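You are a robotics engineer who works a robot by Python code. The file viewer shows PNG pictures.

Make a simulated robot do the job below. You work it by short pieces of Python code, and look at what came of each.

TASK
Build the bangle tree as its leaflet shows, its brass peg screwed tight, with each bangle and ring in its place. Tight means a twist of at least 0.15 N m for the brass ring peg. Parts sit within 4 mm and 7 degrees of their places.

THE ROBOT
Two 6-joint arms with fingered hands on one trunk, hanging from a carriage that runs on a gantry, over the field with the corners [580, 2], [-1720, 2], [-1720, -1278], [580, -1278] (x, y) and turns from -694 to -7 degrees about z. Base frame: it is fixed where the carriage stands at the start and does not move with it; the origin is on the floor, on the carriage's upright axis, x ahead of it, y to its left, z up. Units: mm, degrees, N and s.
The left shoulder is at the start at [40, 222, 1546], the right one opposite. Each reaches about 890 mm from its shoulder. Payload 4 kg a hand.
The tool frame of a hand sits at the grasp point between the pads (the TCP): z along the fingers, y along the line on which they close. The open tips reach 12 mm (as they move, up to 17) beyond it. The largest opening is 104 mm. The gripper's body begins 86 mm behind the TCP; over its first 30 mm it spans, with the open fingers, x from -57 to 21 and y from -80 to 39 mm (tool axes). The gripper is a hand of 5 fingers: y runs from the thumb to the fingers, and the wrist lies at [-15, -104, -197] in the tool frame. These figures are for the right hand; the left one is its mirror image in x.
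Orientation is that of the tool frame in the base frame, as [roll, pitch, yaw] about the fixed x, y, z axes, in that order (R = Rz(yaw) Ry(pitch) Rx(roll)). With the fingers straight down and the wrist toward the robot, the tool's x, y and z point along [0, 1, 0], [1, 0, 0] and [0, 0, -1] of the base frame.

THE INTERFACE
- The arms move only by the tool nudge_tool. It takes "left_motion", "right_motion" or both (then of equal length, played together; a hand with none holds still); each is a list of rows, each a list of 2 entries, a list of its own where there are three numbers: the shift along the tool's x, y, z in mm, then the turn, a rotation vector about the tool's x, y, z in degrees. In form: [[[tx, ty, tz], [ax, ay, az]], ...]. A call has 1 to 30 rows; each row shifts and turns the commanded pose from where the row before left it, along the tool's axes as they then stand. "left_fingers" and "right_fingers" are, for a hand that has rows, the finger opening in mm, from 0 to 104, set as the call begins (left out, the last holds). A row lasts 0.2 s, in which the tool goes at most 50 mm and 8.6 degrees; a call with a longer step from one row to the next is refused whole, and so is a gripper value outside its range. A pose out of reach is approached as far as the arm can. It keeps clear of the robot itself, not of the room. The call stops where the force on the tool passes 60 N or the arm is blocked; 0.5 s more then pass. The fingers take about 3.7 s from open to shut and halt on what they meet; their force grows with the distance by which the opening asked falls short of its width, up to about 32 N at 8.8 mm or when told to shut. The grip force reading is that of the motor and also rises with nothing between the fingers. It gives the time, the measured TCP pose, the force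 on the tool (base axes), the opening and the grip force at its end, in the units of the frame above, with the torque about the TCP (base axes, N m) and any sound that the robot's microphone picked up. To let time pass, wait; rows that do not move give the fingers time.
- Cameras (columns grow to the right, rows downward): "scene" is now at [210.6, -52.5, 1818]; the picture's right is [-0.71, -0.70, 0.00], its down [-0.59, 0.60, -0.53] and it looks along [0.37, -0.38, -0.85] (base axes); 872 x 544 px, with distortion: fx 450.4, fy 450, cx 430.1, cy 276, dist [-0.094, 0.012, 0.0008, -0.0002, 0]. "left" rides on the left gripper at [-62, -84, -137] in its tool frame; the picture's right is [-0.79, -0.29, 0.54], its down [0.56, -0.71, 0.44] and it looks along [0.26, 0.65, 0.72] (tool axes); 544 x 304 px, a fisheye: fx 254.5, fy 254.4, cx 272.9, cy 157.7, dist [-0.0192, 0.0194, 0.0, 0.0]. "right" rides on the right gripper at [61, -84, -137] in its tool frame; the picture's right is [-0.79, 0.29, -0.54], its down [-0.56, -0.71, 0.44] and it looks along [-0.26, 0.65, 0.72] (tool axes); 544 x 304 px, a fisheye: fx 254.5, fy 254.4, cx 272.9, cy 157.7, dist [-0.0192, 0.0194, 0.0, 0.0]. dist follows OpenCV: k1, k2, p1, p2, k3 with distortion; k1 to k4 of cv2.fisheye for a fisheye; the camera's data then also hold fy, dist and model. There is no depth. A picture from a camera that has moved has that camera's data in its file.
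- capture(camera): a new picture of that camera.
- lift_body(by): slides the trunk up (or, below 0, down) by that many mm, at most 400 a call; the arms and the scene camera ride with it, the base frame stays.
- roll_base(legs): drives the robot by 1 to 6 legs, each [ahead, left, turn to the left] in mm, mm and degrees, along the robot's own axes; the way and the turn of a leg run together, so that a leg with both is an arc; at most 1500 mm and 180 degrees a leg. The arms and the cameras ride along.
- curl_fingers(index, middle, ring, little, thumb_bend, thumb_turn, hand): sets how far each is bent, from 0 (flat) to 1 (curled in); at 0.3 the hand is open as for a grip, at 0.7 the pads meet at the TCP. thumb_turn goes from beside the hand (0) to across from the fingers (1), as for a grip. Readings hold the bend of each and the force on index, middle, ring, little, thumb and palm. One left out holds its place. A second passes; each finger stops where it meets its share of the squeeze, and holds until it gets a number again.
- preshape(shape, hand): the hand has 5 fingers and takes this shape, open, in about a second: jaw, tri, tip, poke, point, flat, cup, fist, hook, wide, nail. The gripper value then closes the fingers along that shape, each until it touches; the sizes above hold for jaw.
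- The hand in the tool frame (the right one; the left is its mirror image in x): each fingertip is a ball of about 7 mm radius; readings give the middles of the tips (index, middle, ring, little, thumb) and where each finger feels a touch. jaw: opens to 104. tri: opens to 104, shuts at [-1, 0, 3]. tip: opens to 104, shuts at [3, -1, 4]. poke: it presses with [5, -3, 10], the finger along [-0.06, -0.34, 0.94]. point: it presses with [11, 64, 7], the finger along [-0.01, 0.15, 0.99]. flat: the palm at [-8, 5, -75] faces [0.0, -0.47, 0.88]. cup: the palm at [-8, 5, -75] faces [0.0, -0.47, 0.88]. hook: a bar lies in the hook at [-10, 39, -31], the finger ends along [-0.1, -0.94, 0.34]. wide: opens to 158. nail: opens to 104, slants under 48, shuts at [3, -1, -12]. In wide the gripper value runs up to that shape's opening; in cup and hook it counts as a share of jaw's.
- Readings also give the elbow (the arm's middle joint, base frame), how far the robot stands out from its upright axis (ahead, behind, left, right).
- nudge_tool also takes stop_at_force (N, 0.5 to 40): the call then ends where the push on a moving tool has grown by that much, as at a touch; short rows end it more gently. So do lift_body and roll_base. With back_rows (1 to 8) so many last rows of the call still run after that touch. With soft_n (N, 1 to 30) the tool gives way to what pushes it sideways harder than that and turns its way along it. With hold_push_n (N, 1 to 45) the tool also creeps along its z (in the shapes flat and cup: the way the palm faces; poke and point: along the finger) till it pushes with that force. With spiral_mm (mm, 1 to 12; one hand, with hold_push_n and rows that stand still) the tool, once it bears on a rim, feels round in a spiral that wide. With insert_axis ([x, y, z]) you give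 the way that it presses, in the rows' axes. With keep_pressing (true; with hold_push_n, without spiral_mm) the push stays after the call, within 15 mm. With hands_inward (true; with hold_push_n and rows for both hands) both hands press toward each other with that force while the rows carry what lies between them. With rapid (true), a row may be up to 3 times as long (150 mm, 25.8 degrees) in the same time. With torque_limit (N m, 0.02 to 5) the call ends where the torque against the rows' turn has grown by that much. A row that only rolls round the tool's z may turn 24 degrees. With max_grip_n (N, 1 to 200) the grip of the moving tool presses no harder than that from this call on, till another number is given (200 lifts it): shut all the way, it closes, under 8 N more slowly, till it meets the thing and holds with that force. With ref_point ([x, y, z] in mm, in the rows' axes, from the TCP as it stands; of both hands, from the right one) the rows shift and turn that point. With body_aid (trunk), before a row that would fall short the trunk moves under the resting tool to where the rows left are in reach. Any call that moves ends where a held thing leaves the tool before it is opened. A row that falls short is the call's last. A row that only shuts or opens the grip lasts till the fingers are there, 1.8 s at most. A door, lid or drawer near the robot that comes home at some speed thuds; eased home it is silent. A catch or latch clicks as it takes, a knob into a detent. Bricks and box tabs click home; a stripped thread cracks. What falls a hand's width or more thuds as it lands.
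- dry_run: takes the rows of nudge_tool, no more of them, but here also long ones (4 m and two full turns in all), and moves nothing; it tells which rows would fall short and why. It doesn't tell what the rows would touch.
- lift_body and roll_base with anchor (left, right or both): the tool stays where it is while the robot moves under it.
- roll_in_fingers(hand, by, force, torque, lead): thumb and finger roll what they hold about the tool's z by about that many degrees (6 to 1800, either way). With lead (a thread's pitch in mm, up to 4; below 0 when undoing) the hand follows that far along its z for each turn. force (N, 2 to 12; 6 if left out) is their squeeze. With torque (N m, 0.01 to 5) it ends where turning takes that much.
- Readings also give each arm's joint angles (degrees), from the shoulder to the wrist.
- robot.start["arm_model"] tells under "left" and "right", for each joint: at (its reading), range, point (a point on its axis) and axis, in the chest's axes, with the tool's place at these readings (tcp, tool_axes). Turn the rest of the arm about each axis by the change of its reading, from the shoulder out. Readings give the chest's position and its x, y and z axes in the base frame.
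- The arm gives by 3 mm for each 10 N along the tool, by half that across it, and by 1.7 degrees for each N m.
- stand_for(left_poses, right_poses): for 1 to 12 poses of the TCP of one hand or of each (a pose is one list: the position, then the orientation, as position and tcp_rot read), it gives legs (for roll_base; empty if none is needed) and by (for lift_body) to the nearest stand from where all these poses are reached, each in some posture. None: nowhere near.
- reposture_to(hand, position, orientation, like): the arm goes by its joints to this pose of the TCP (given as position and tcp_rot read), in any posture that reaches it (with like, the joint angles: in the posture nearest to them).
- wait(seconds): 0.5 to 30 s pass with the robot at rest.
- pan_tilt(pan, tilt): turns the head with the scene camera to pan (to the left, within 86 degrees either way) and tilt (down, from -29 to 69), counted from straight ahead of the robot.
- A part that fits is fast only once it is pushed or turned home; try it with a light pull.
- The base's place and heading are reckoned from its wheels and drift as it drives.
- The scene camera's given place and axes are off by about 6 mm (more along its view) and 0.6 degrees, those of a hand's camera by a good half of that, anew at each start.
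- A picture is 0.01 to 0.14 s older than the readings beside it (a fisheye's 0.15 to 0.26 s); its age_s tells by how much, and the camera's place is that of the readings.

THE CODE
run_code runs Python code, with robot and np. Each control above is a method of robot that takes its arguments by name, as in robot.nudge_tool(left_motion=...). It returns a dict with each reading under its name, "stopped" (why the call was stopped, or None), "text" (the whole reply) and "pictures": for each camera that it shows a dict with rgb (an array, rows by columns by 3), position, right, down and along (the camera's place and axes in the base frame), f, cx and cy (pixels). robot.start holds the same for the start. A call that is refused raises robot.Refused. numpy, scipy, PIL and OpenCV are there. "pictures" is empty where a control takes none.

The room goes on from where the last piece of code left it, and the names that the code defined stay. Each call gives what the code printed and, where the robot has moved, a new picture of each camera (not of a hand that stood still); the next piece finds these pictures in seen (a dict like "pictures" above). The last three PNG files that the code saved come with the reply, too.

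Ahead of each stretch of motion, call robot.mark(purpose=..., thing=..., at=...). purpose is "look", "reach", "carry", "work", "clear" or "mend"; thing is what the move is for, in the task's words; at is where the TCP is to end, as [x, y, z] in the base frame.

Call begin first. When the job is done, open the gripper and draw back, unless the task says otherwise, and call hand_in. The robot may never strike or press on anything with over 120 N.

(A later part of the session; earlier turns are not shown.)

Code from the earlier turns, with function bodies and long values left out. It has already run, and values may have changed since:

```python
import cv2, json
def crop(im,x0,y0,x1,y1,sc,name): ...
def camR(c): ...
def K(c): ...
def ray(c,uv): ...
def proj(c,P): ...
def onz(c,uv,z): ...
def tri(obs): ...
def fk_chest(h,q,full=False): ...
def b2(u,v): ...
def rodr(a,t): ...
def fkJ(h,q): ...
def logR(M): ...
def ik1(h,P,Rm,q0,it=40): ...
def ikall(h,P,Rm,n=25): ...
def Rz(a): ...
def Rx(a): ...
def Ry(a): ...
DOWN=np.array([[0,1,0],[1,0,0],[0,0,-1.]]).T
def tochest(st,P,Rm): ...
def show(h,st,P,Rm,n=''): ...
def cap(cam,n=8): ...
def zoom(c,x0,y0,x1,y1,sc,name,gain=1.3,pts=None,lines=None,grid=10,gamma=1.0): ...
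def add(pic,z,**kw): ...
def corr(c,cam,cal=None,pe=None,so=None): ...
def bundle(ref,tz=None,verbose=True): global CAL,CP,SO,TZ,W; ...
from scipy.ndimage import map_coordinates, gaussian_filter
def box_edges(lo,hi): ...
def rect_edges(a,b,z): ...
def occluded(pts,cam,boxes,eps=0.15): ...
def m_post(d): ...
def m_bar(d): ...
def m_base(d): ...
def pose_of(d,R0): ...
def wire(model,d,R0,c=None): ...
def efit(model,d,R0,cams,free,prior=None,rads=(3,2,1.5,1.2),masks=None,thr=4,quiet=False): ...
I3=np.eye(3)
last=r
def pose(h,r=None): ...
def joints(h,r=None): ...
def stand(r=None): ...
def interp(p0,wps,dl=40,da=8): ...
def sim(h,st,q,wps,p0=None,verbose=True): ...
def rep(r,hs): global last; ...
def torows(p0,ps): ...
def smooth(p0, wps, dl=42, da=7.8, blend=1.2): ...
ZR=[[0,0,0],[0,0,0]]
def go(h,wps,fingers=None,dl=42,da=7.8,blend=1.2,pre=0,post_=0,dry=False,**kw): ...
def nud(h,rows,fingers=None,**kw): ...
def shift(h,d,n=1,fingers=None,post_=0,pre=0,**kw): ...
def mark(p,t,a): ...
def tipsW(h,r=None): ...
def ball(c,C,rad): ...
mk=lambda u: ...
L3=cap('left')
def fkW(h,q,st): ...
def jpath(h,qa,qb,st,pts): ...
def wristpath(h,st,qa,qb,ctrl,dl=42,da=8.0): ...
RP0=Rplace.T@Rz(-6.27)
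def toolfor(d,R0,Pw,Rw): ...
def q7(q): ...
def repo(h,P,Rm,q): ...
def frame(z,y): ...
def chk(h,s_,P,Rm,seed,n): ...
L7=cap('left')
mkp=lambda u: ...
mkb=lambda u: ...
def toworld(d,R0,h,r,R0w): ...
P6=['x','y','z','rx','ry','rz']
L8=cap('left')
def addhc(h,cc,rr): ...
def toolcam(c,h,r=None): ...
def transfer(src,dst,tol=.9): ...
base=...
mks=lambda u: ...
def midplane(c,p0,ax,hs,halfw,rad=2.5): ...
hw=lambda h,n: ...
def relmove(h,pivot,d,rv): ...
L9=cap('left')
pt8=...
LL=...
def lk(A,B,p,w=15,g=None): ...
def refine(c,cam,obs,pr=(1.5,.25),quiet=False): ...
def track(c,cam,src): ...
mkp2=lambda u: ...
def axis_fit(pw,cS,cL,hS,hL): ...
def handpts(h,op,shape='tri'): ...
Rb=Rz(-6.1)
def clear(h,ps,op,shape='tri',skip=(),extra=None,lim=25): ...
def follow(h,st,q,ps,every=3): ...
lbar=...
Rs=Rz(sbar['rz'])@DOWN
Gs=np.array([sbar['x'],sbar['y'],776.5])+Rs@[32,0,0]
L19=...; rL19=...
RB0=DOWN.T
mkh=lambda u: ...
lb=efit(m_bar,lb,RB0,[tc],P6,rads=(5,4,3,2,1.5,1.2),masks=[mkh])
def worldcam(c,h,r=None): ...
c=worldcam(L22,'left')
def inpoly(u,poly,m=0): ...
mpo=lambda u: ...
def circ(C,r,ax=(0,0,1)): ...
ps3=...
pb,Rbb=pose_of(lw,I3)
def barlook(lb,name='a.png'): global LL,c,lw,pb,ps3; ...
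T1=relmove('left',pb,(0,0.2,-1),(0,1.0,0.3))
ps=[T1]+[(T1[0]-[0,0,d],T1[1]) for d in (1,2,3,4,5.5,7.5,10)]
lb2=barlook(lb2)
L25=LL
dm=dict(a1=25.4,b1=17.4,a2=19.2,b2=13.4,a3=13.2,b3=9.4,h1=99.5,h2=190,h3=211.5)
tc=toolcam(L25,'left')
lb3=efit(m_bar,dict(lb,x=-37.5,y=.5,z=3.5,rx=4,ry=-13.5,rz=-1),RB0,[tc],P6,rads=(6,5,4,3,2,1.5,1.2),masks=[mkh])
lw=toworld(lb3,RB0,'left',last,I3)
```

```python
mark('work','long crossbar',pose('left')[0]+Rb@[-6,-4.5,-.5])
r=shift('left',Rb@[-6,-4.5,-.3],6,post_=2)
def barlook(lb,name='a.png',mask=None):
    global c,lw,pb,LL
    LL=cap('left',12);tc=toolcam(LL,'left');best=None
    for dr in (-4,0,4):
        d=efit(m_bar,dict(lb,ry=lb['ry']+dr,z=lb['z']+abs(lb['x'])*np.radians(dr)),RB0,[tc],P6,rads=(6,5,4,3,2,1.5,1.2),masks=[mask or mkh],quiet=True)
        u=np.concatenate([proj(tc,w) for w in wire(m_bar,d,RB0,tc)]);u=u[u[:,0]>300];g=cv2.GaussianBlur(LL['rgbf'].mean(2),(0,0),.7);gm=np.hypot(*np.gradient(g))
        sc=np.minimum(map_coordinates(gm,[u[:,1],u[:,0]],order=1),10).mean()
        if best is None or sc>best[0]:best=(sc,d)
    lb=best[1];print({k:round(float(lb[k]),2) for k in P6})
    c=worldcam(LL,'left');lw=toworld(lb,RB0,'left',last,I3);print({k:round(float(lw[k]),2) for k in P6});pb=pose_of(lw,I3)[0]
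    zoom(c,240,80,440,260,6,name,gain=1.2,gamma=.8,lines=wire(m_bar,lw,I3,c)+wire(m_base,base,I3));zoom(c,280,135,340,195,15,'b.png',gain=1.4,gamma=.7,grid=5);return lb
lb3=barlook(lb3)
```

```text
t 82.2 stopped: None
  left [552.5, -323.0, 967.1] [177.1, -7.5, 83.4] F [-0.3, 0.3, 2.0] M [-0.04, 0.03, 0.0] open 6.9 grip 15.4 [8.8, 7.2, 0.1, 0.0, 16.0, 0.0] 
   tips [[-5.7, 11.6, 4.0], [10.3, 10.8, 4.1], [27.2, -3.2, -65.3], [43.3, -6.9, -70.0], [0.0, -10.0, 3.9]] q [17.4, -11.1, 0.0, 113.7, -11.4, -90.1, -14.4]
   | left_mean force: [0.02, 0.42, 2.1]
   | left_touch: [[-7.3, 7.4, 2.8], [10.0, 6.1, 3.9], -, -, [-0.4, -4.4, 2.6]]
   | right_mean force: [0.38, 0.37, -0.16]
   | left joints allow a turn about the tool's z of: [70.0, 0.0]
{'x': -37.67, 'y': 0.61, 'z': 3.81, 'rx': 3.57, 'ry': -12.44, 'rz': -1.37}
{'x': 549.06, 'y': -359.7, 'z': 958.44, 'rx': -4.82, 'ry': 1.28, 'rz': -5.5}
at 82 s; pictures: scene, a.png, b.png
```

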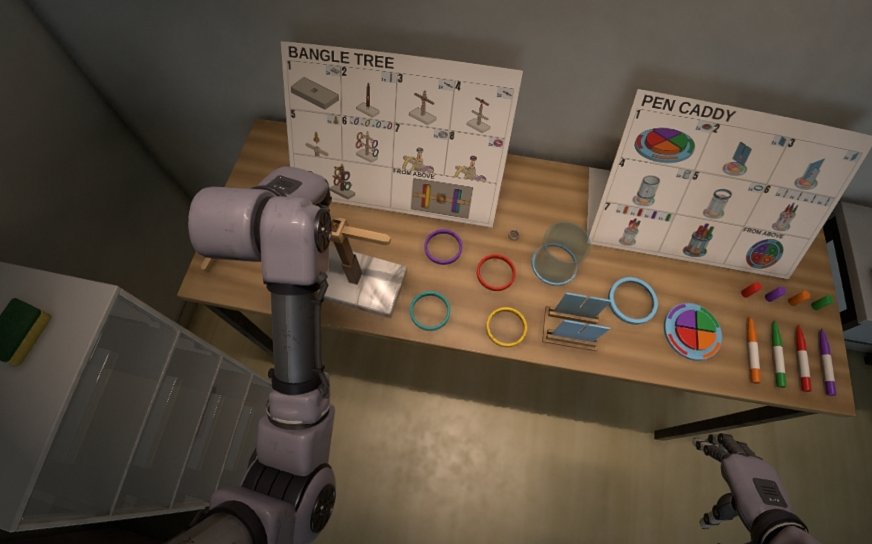

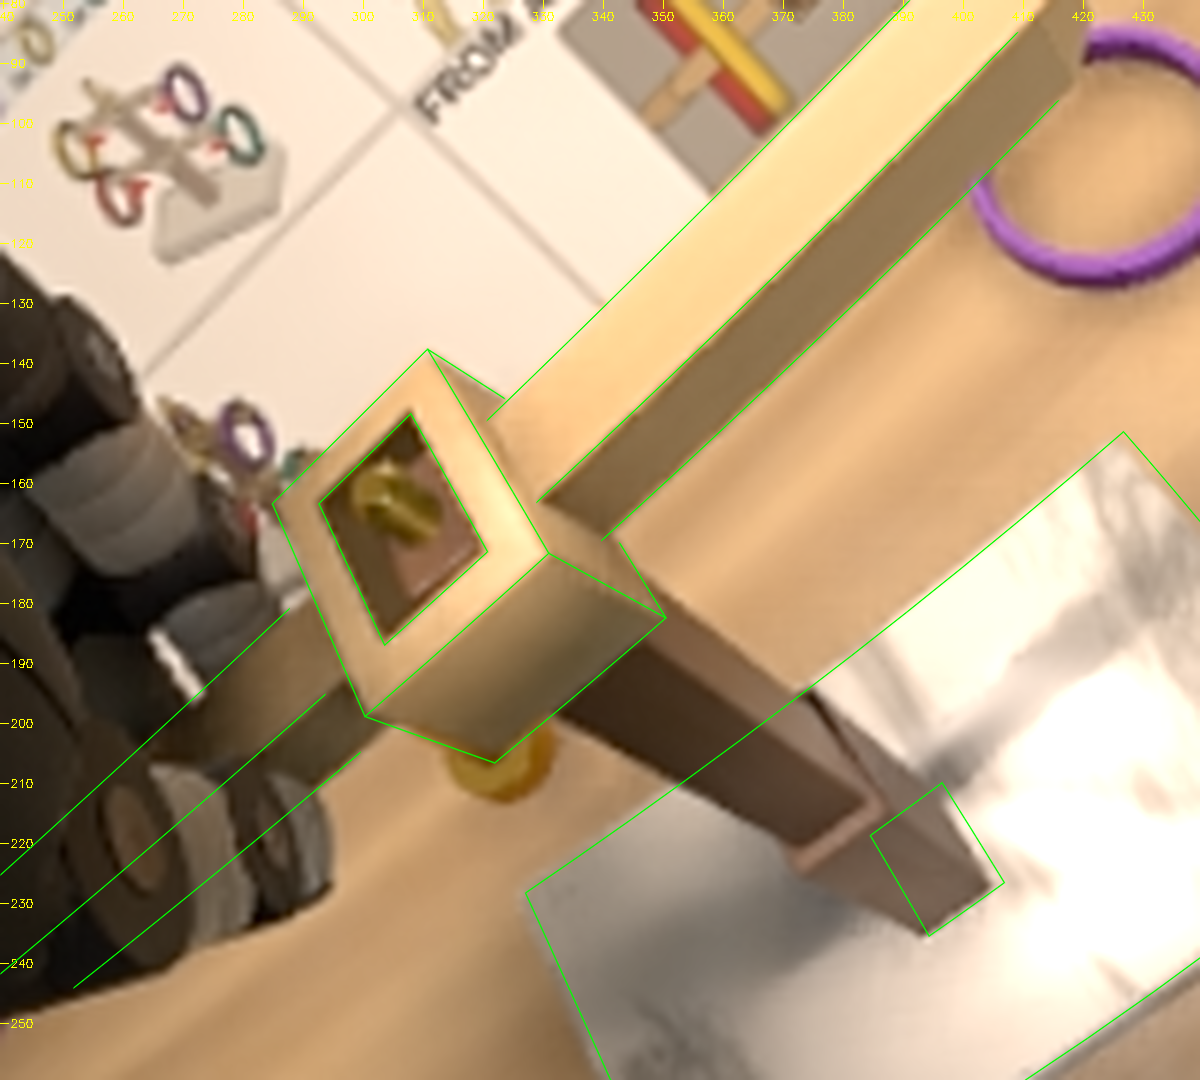

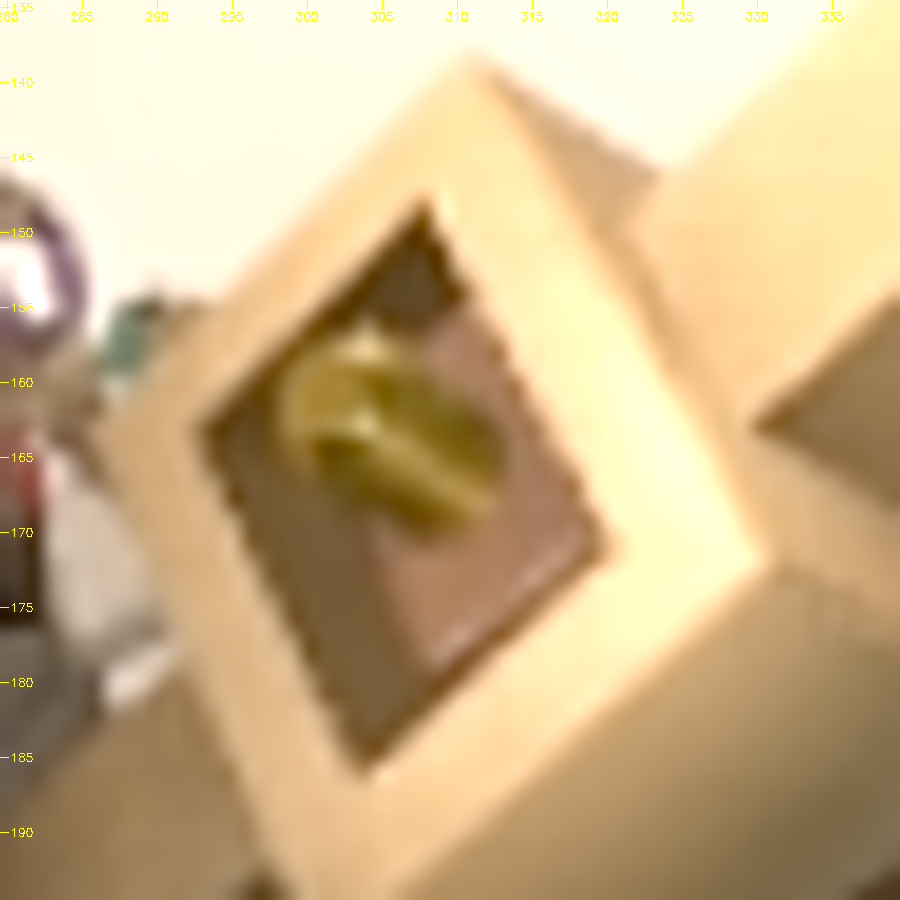

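```python
print(last['text'])
Rm=pose('left')[1]
for d in [(0,0,0),(-10,0,0),(0,-10,0),(10,10,0),(0,0,-40),(6.4,3.8,-90)]:
    print(d,robot.dry_run(left_motion=[[(Rm.T@np.array(d,float)).tolist(),[0,0,0]]])['text'])
print(tipsW('left'))
```

```text
time_s: 82.2
left_position: [552.5, -323.0, 967.1]
left_tcp_rot: [177.1, -7.5, 83.4]
left_ft_force: [-0.3, 0.3, 2.0]
left_mean force: [0.02, 0.42, 2.1]
left_moment: [-0.04, 0.03, 0.0]
left_opening: 6.9
left_grasp_force: 15.4
left_shape: tri
left_bend: [0.67, 0.67, 1.0, 1.0, 0.68, 1.0]
left_finger forces: [8.8, 7.2, 0.1, 0.0, 16.0, 0.0]
left_fingertips: [[-5.7, 11.6, 4.0], [10.3, 10.8, 4.1], [27.2, -3.2, -65.3], [43.3, -6.9, -70.0], [0.0, -10.0, 3.9]]
left_touch: [[-7.3, 7.4, 2.8], [10.0, 6.1, 3.9], -, -, [-0.4, -4.4, 2.6]]
left_joint angles: [17.4, -11.1, 0.0, 113.7, -11.4, -90.1, -14.4]
left_elbow: [189.8, -402.7, 978.4]
right_position: [302.2, -982.1, 817.9]
right_tcp_rot: [-180.0, 0.0, 90.2]
right_ft_force: [0.4, 0.1, 0.2]
right_mean force: [0.38, 0.37, -0.16]
right_moment: [0.03, 0.0, 0.01]
right_opening: 103.7
right_grasp_force: 0.0
right_shape: jaw
right_bend: [0.3, 0.3, 0.3, 0.3, 0.3, 0.98]
right_finger forces: [0.1, 0.0, 0.0, 0.0, 0.1, 0.0]
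right_fingertips: [[10.6, 58.0, 2.6], [-10.6, 59.6, 4.1], [-31.5, 58.7, -0.1], [-55.0, 54.6, -17.9], [-0.5, -58.9, 1.3]]
right_joint angles: [-55.9, 61.9, 0.0, 120.1, -5.3, -28.8, 66.5]
right_elbow: [-55.6, -1088.2, 1180.0]
left joints allow a turn about the tool's z of: [70.0, 0.0]
trunk travel left (down, up): [-469.0, 331.0]
robot x, y, heading: [16.3, -560.1, 0.2]
stands out: [584.0, 152.0, 288.0, 606.0]
chest position: [19.3, -560.4, 1295.3]
chest axes: [[1.0, 0.0032, 0.0001], [-0.0032, 1.0, 0.0001], [-0.0001, -0.0001, 1.0]]
head pan, tilt: [10.0, 66.0]
(0, 0, 0) every row is in reach
left fingertips at the last pose, as now bent (base frame): [[563.0, -332.0, 963.0], [564.0, -316.0, 965.0], [547.0, -306.0, 1035.0], [545.0, -291.0, 1041.0], [542.0, -323.0, 963.0]]
(-10, 0, 0) left hand would fall short: row 1 (row 1: the arm would meet the robot's body; short by 10.0 mm and 0.0 degrees; the last pose is in reach with the trunk moved by -50.0 mm; with body_aid the robot looks for a place from which the rows are in reach)
left fingertips at the last pose, as now bent (base frame): [[553.0, -332.0, 963.0], [554.0, -316.0, 965.0], [537.0, -306.0, 1035.0], [535.0, -291.0, 1041.0], [532.0, -323.0, 963.0]]
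(0, -10, 0) left hand would fall short: row 1 (row 1: the arm would meet the robot's body; short by 10.0 mm and 0.0 degrees; the last pose is in reach with the trunk moved by -100.0 mm; with body_aid the robot looks for a place from which the rows are in reach)
left fingertips at the last pose, as now bent (base frame): [[562.0, -342.0, 963.0], [564.0, -326.0, 965.0], [547.0, -316.0, 1034.0], [545.0, -301.0, 1041.0], [542.0, -333.0, 963.0]]
(10, 10, 0) every row is in reach
left fingertips at the last pose, as now bent (base frame): [[573.0, -322.0, 963.0], [574.0, -306.0, 965.0], [557.0, -296.0, 1035.0], [555.0, -281.0, 1041.0], [552.0, -313.0, 963.0]]
(0, 0, -40) every row is in reach
left fingertips at the last pose, as now bent (base frame): [[563.0, -332.0, 923.0], [564.0, -316.0, 925.0], [547.0, -306.0, 995.0], [545.0, -291.0, 1001.0], [542.0, -323.0, 923.0]]
(6.4, 3.8, -90) every row is in reach
left fingertips at the last pose, as now bent (base frame): [[569.0, -328.0, 873.0], [571.0, -312.0, 875.0], [553.0, -302.0, 945.0], [552.0, -287.0, 951.0], [549.0, -320.0, 873.0]]
[[ 563.61 -329.53  962.98]
 [ 564.65 -313.66  964.93]
 [ 548.17 -303.9  1035.15]
 [ 546.03 -288.18 1041.72]
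 [ 542.84 -321.3   962.74]]
at 82 s; pictures: scene
```

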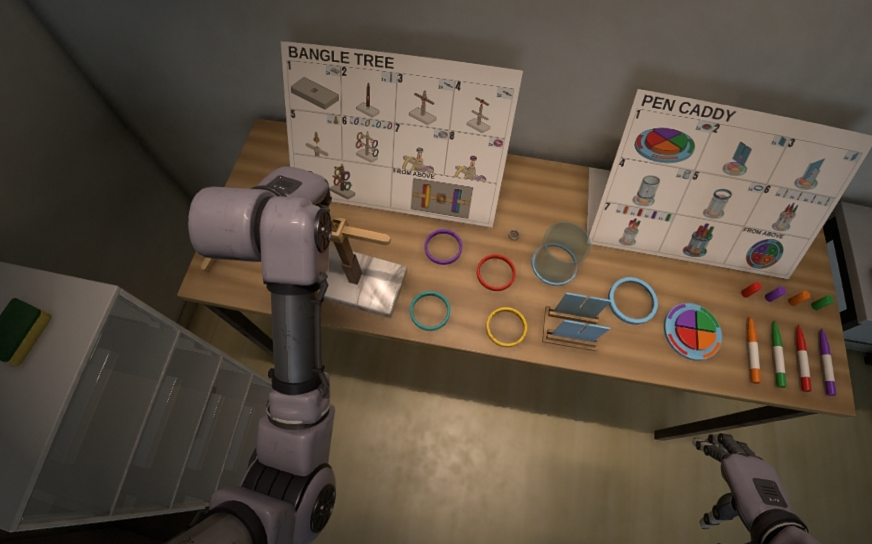

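```python
s_=(19,-606,1295,.18);chk('left',s_,Gs,Rs,[25,13,56,-25,-73,82],'Gs');chk('left',s_,*pose('left'),joints('left'),'now');chk('left',s_,(550,-361,1000),Rb@DOWN,joints('left'),'peg top')
mark('mend','long crossbar',pose('left')[0])
r=rep(robot.roll_base(legs=[[0,-45,0]],anchor='left',stop_at_force=4),['left']);print(stand())
lb3=barlook(lb3)
```

```text
Gs [ 27.  17.  52. -21. -70.  79.]  det 1.35
   now [ 17.  -0. 115.  -2. -91. -10.]  det 0.93
   peg top [  23.   -4.  116.    0. -102.   -6.]  det 0.90
t 84.0 stopped: None
  left [551.7, -325.8, 968.4] [177.1, -7.5, 83.4] F [-0.1, 0.6, 2.0] M [-0.06, 0.0, -0.03] open 6.9 grip 16.0 [8.7, 7.3, 0.0, 0.0, 16.1, 0.0] 
   tips [[-5.7, 11.6, 4.0], [10.3, 10.8, 4.1], [27.2, -3.2, -65.3], [43.3, -6.9, -70.0], [0.0, -10.0, 3.9]] q [16.9, -0.8, 0.0, 114.9, -1.9, -91.3, -10.3]
   | left_touch: [[-6.2, 6.5, 3.5], [9.7, 6.4, 3.5], -, -, [-0.2, -4.8, 2.2]]
(19.4, -606.0, 1295.9, np.float64(0.17761634752764668))
{'x': -37.61, 'y': 0.61, 'z': 4.67, 'rx': 3.3, 'ry': -11.52, 'rz': -1.11}
{'x': 548.33, 'y': -362.34, 'z': 958.9, 'rx': -3.94, 'ry': 0.89, 'rz': -5.75}
at 84 s; pictures: scene, right, a.png, b.png
```

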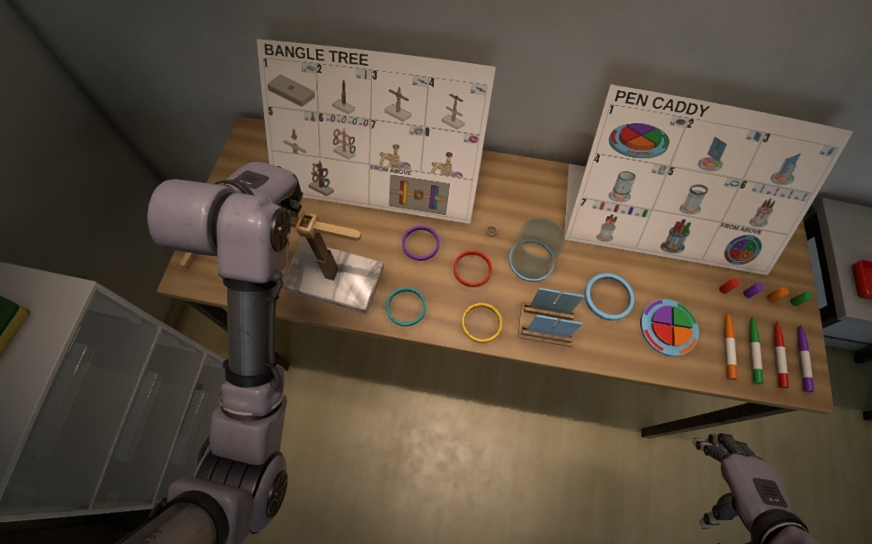

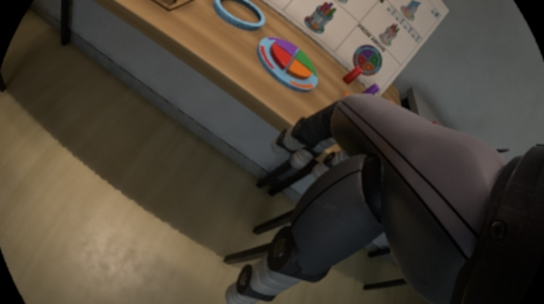

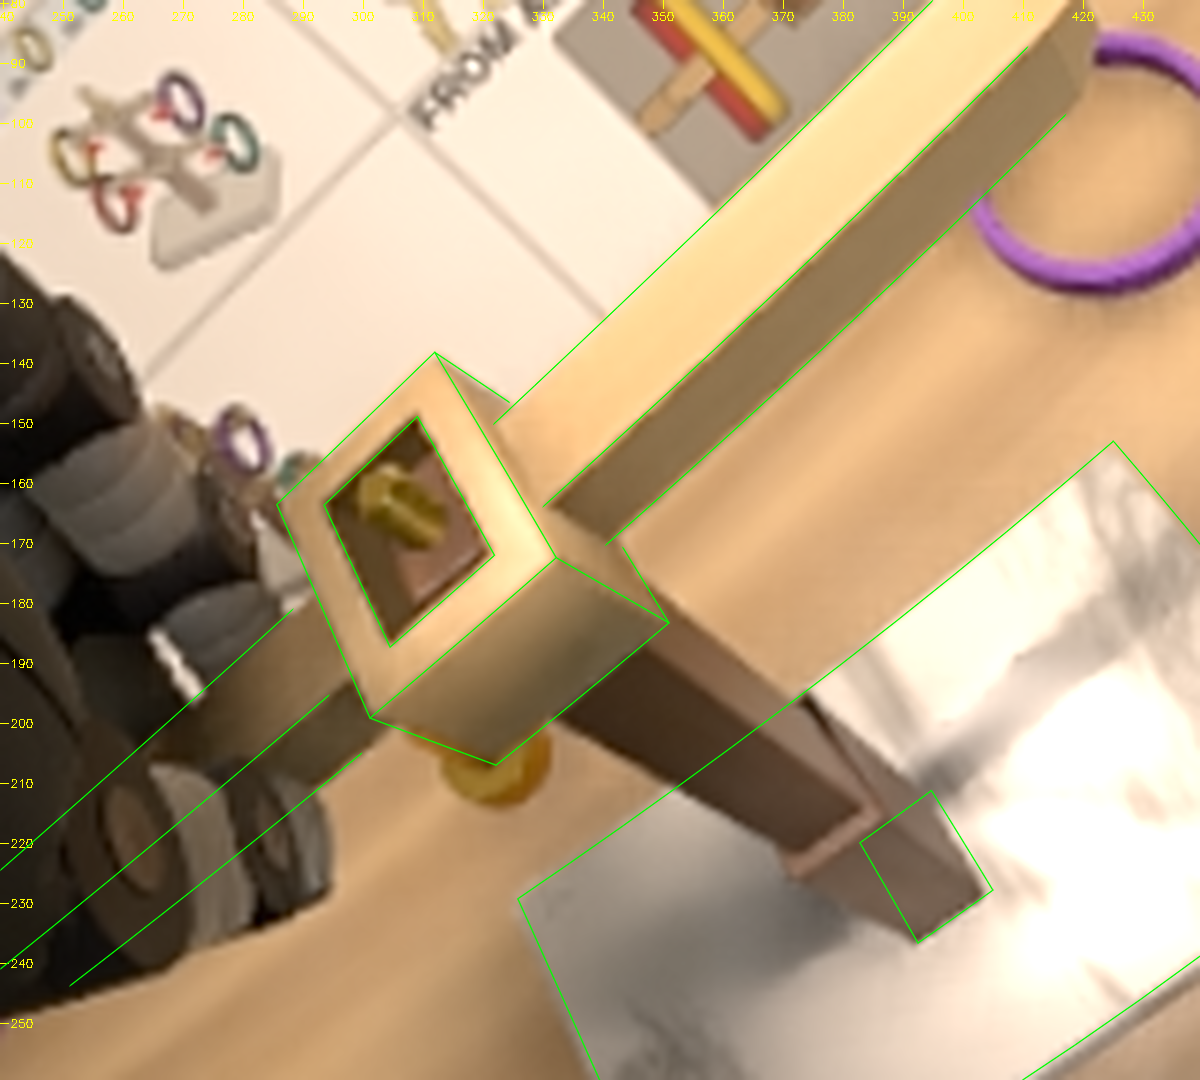

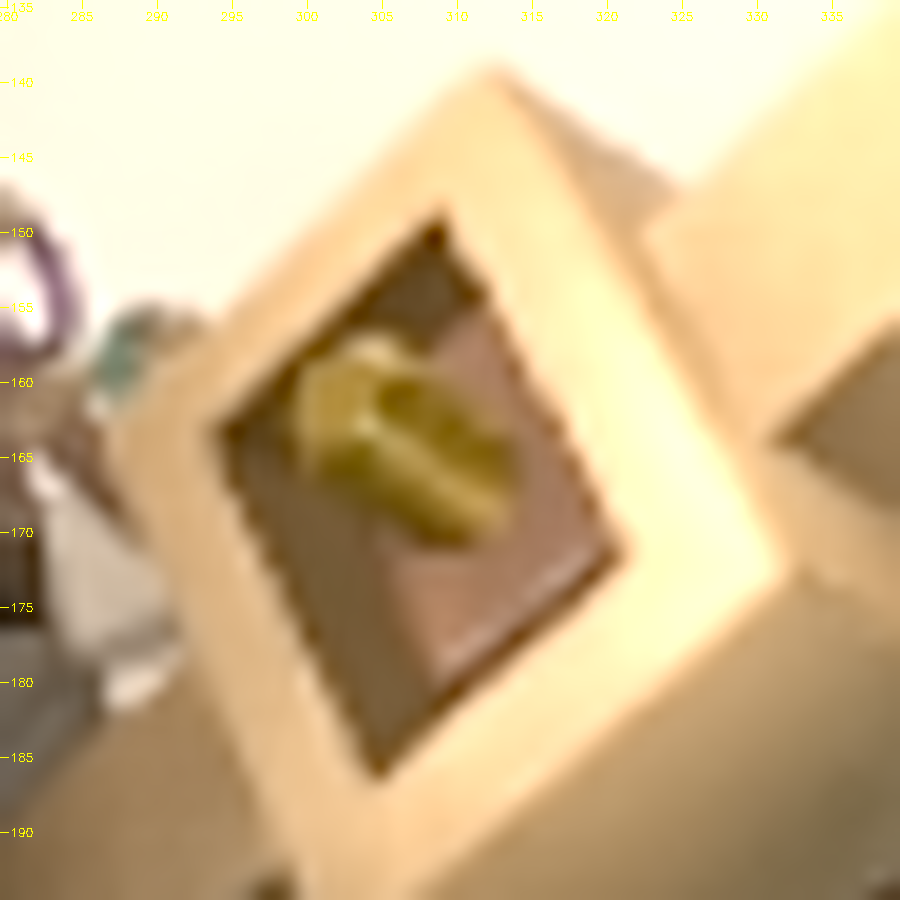

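```python
mark('work','long crossbar',pose('left')[0]+Rb@[-5,-3.5,-.5])
r=shift('left',Rb@[-5,-3.5,-.3],5,post_=2)
lb3=barlook(lb3)
```

```text
t 85.7 stopped: None
  left [546.0, -329.3, 966.5] [177.1, -7.5, 83.4] F [0.0, 1.3, -0.3] M [0.02, 0.01, -0.02] open 7.0 grip 16.0 [7.9, 7.9, 0.0, 0.1, 15.8, 0.0] 
   tips [[-5.7, 11.6, 4.0], [10.1, 10.1, 3.1], [27.2, -3.2, -65.3], [43.3, -6.9, -70.0], [0.1, -10.3, 3.7]] q [16.2, -1.5, 0.0, 115.8, -2.6, -91.6, -10.7]
   | left_mean force: [0.23, 0.05, 0.99]
   | left_touch: [[-7.1, 6.8, 4.6], [10.8, 5.9, 2.8], -, -, [-0.1, -5.9, 2.5]]
   | right_mean force: [0.0, 0.12, -0.01]
   | left joints allow a turn about the tool's z of: [70.0, -20.0]
{'x': -37.66, 'y': 0.4, 'z': 4.26, 'rx': 3.29, 'ry': -11.58, 'rz': -1.18}
{'x': 542.39, 'y': -365.91, 'z': 957.38, 'rx': -4.0, 'ry': 0.89, 'rz': -5.68}
at 86 s; pictures: scene, left, a.png, b.png
```

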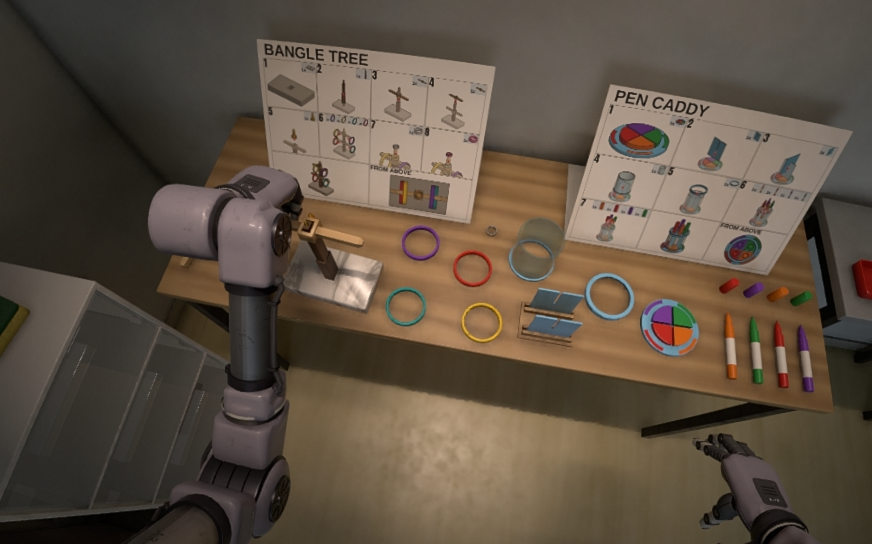

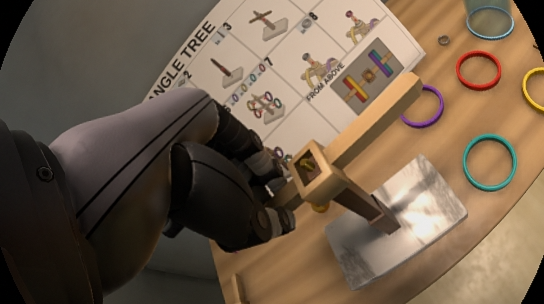

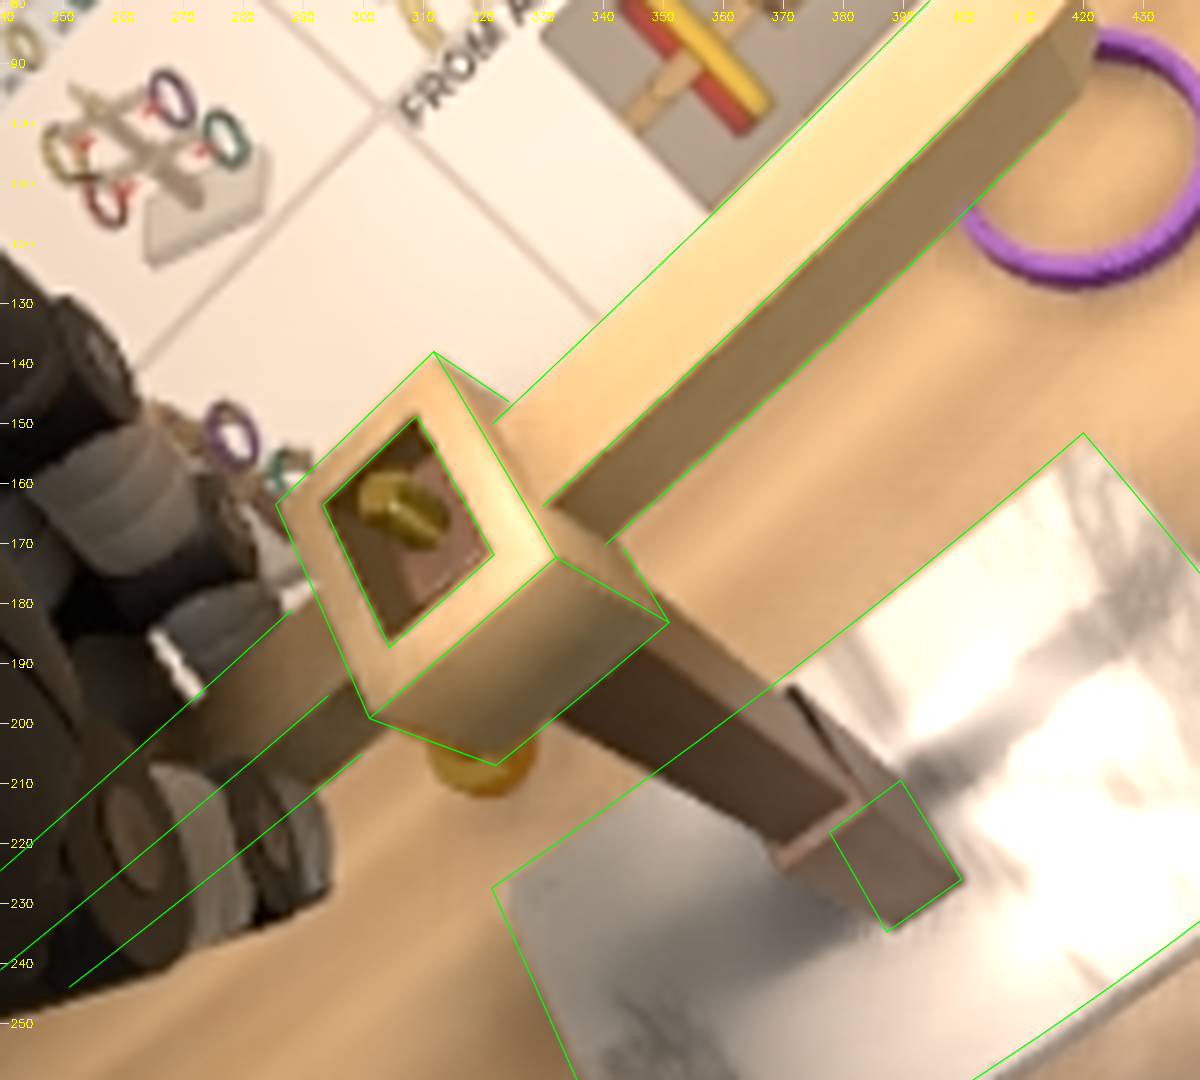

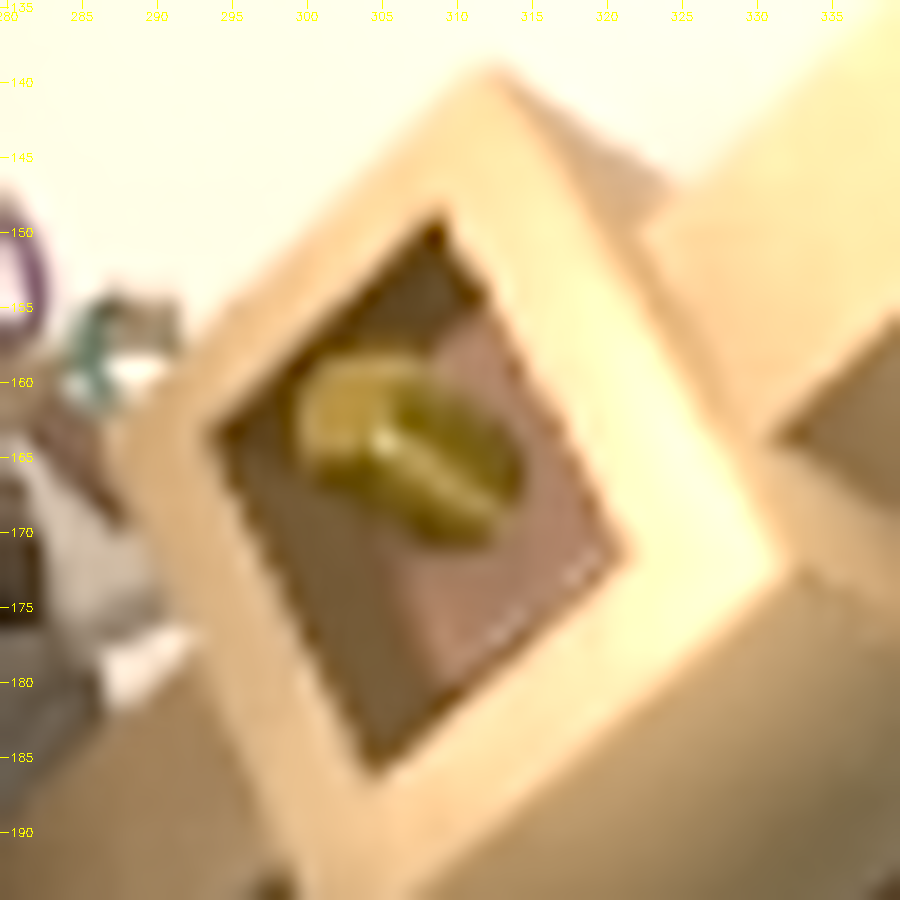

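```python
r=shift('left',Rb@[-3,-3,-.7],3,post_=2)
lb3=barlook(lb3)
```

```text
t 86.7 stopped: None
  left [544.6, -331.1, 966.6] [176.9, -7.4, 83.4] F [1.8, 0.8, 0.9] M [0.01, -0.04, 0.04] open 7.0 grip 16.0 [8.6, 8.1, 0.0, 0.1, 15.1, 0.0] 
   tips [[-5.7, 11.6, 4.0], [10.1, 10.1, 3.1], [27.2, -3.2, -65.3], [43.3, -6.9, -70.0], [0.1, -10.3, 3.7]] q [15.8, -2.2, 0.0, 116.5, -3.3, -91.7, -11.0]
   | left_mean force: [0.95, 0.33, 0.2]
   | left_touch: [[-7.0, 7.3, 4.6], [9.8, 5.9, 2.4], -, -, [0.5, -6.0, 3.7]]
   | right_mean force: [-0.1, 0.04, -0.11]
   | left joints allow a turn about the tool's z of: [70.0, -20.0]
{'x': -37.15, 'y': 1.66, 'z': 9.37, 'rx': 0.82, 'ry': -5.43, 'rz': -2.15}
{'x': 542.66, 'y': -366.76, 'z': 952.63, 'rx': 1.69, 'ry': -2.48, 'rz': -4.75}
at 87 s; pictures: scene, a.png, b.png
```

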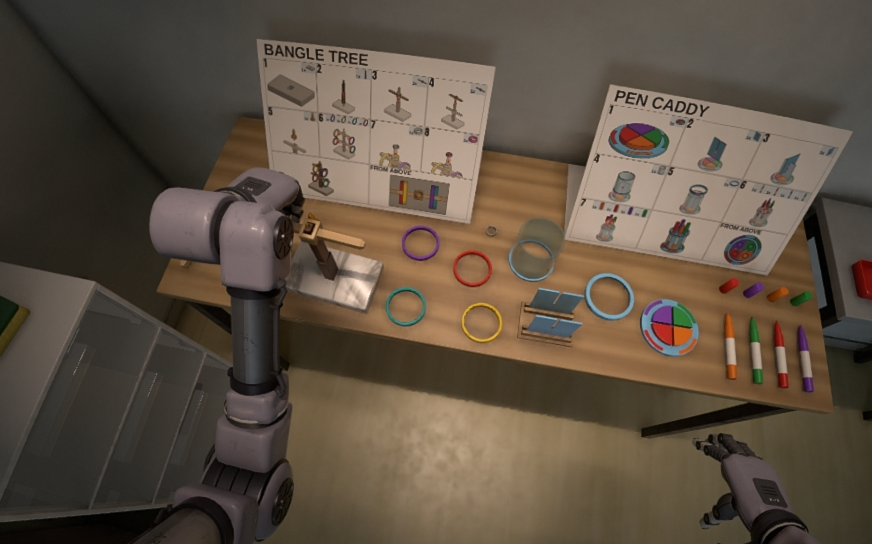

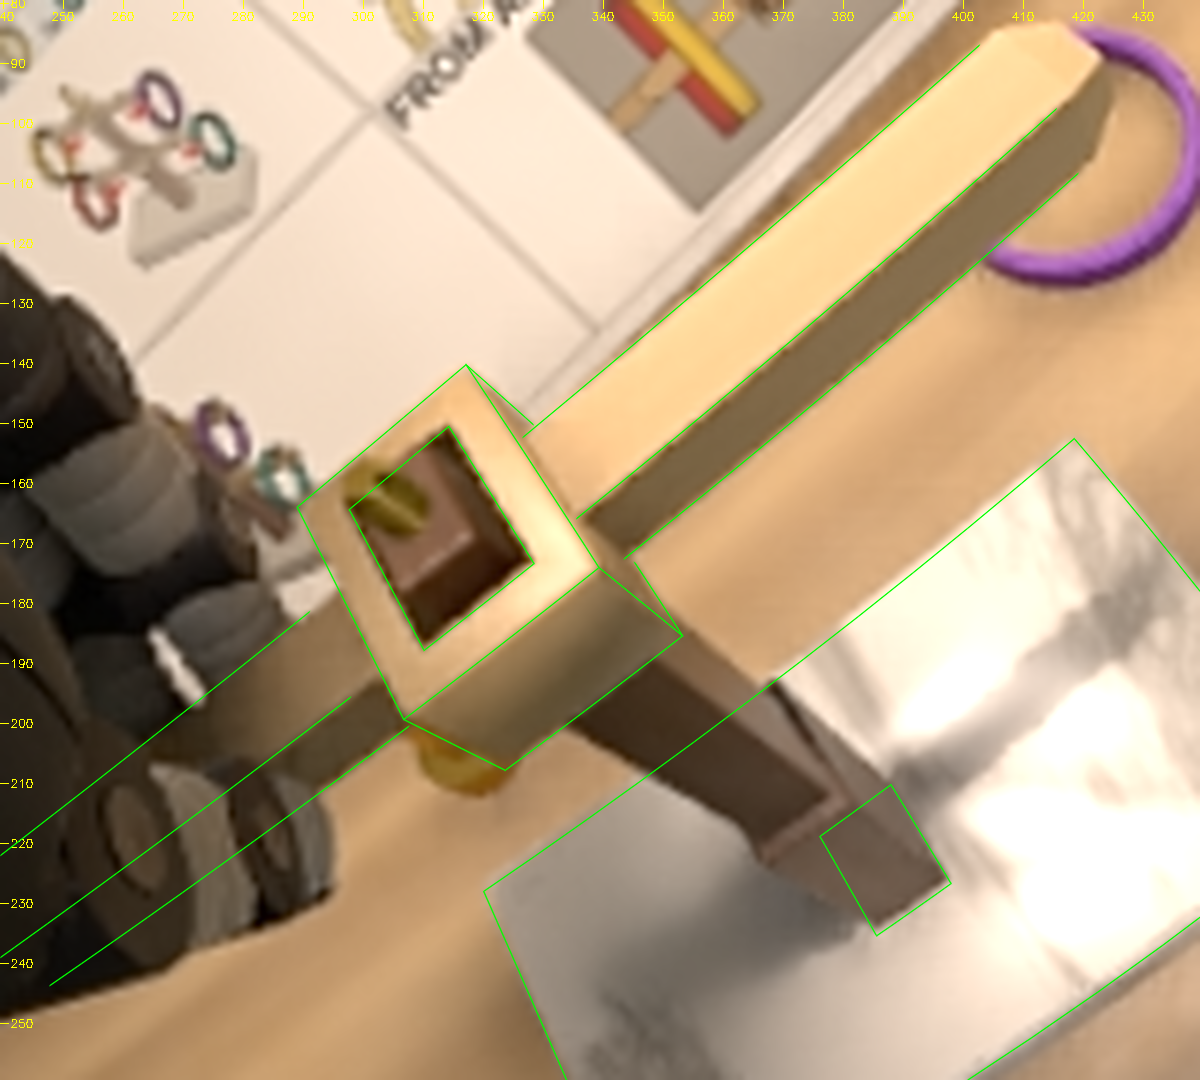

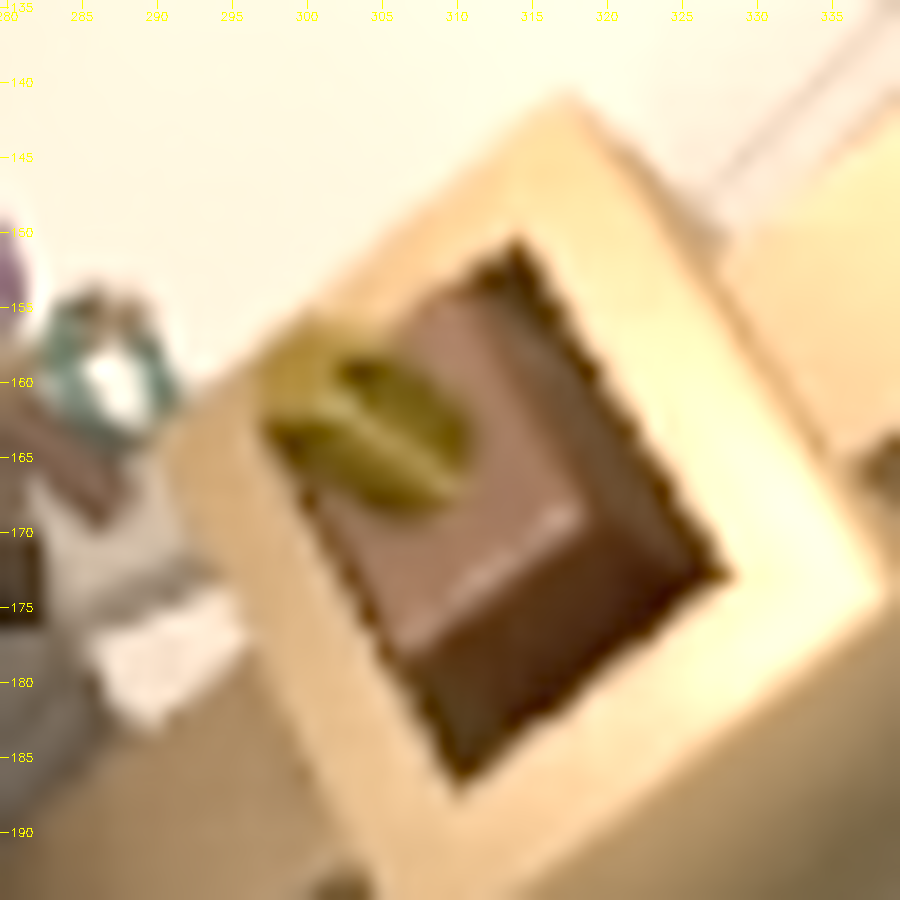

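```python
P,Rm=pose('left')
w1=(P+[1.2,0.7,-9],Rm,5)
w2=relmove('left',pb,np.array([550.8,-361.0,930])-pb+[.7,.3,0],(-2.5,2.2,-1.0))
w3=(w2[0]+[0,0,-58],w2[1],10);w4=(w2[0]+[0,0,-66],w2[1],2.5)
ps=smooth((P,Rm),[w1,(*w2,6),w3,w4],blend=.6);rows=torows((P,Rm),ps)+[ZR]*2
print(len(rows),robot.dry_run(left_motion=rows)['text'])
mark('carry','long crossbar',w4[0])
r=nud('left',rows,stop_at_force=3)
lb3=barlook(lb3,mask=lambda u:u[:,0]>325)
```

```text
17 every row is in reach
left fingertips at the last pose, as now bent (base frame): [[563.0, -332.0, 872.0], [565.0, -316.0, 875.0], [551.0, -302.0, 943.0], [550.0, -286.0, 950.0], [542.0, -323.0, 873.0]]
t 88.0 stopped: stopped in row 4 (left hand): the force on the tool changed by as much as was asked; the commanded pose now lies on the row's line, as far along as the tool got
  left [545.3, -329.6, 959.6] [177.2, -6.9, 83.3] F [0.6, 0.2, -1.5] M [0.03, 0.01, 0.0] open 6.9 grip 15.7 [8.6, 7.1, 0.1, 0.0, 14.8, 0.0] 
   tips [[-5.7, 11.6, 4.0], [10.1, 10.1, 3.1], [27.2, -3.2, -65.3], [43.3, -6.9, -70.0], [0.1, -10.3, 3.7]] q [15.2, -1.7, 0.0, 115.8, -2.5, -90.7, -10.5]
   | left_touch: [[-7.1, 7.1, 3.6], [9.7, 5.6, 2.6], -, -, [0.7, -6.3, 3.4]]
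   | left joints allow a turn about the tool's z of: [70.0, -20.0]
   | stopped in row 4 (left hand): the force on the tool changed by as much as was asked; the commanded pose now lies on the row's line, as far along as the tool got
{'x': -37.11, 'y': 1.82, 'z': 9.51, 'rx': 0.26, 'ry': -5.23, 'rz': -2.11}
{'x': 543.4, 'y': -365.33, 'z': 945.8, 'rx': 1.36, 'ry': -2.7, 'rz': -4.87}
at 88 s; pictures: scene, left, a.png, b.png
```

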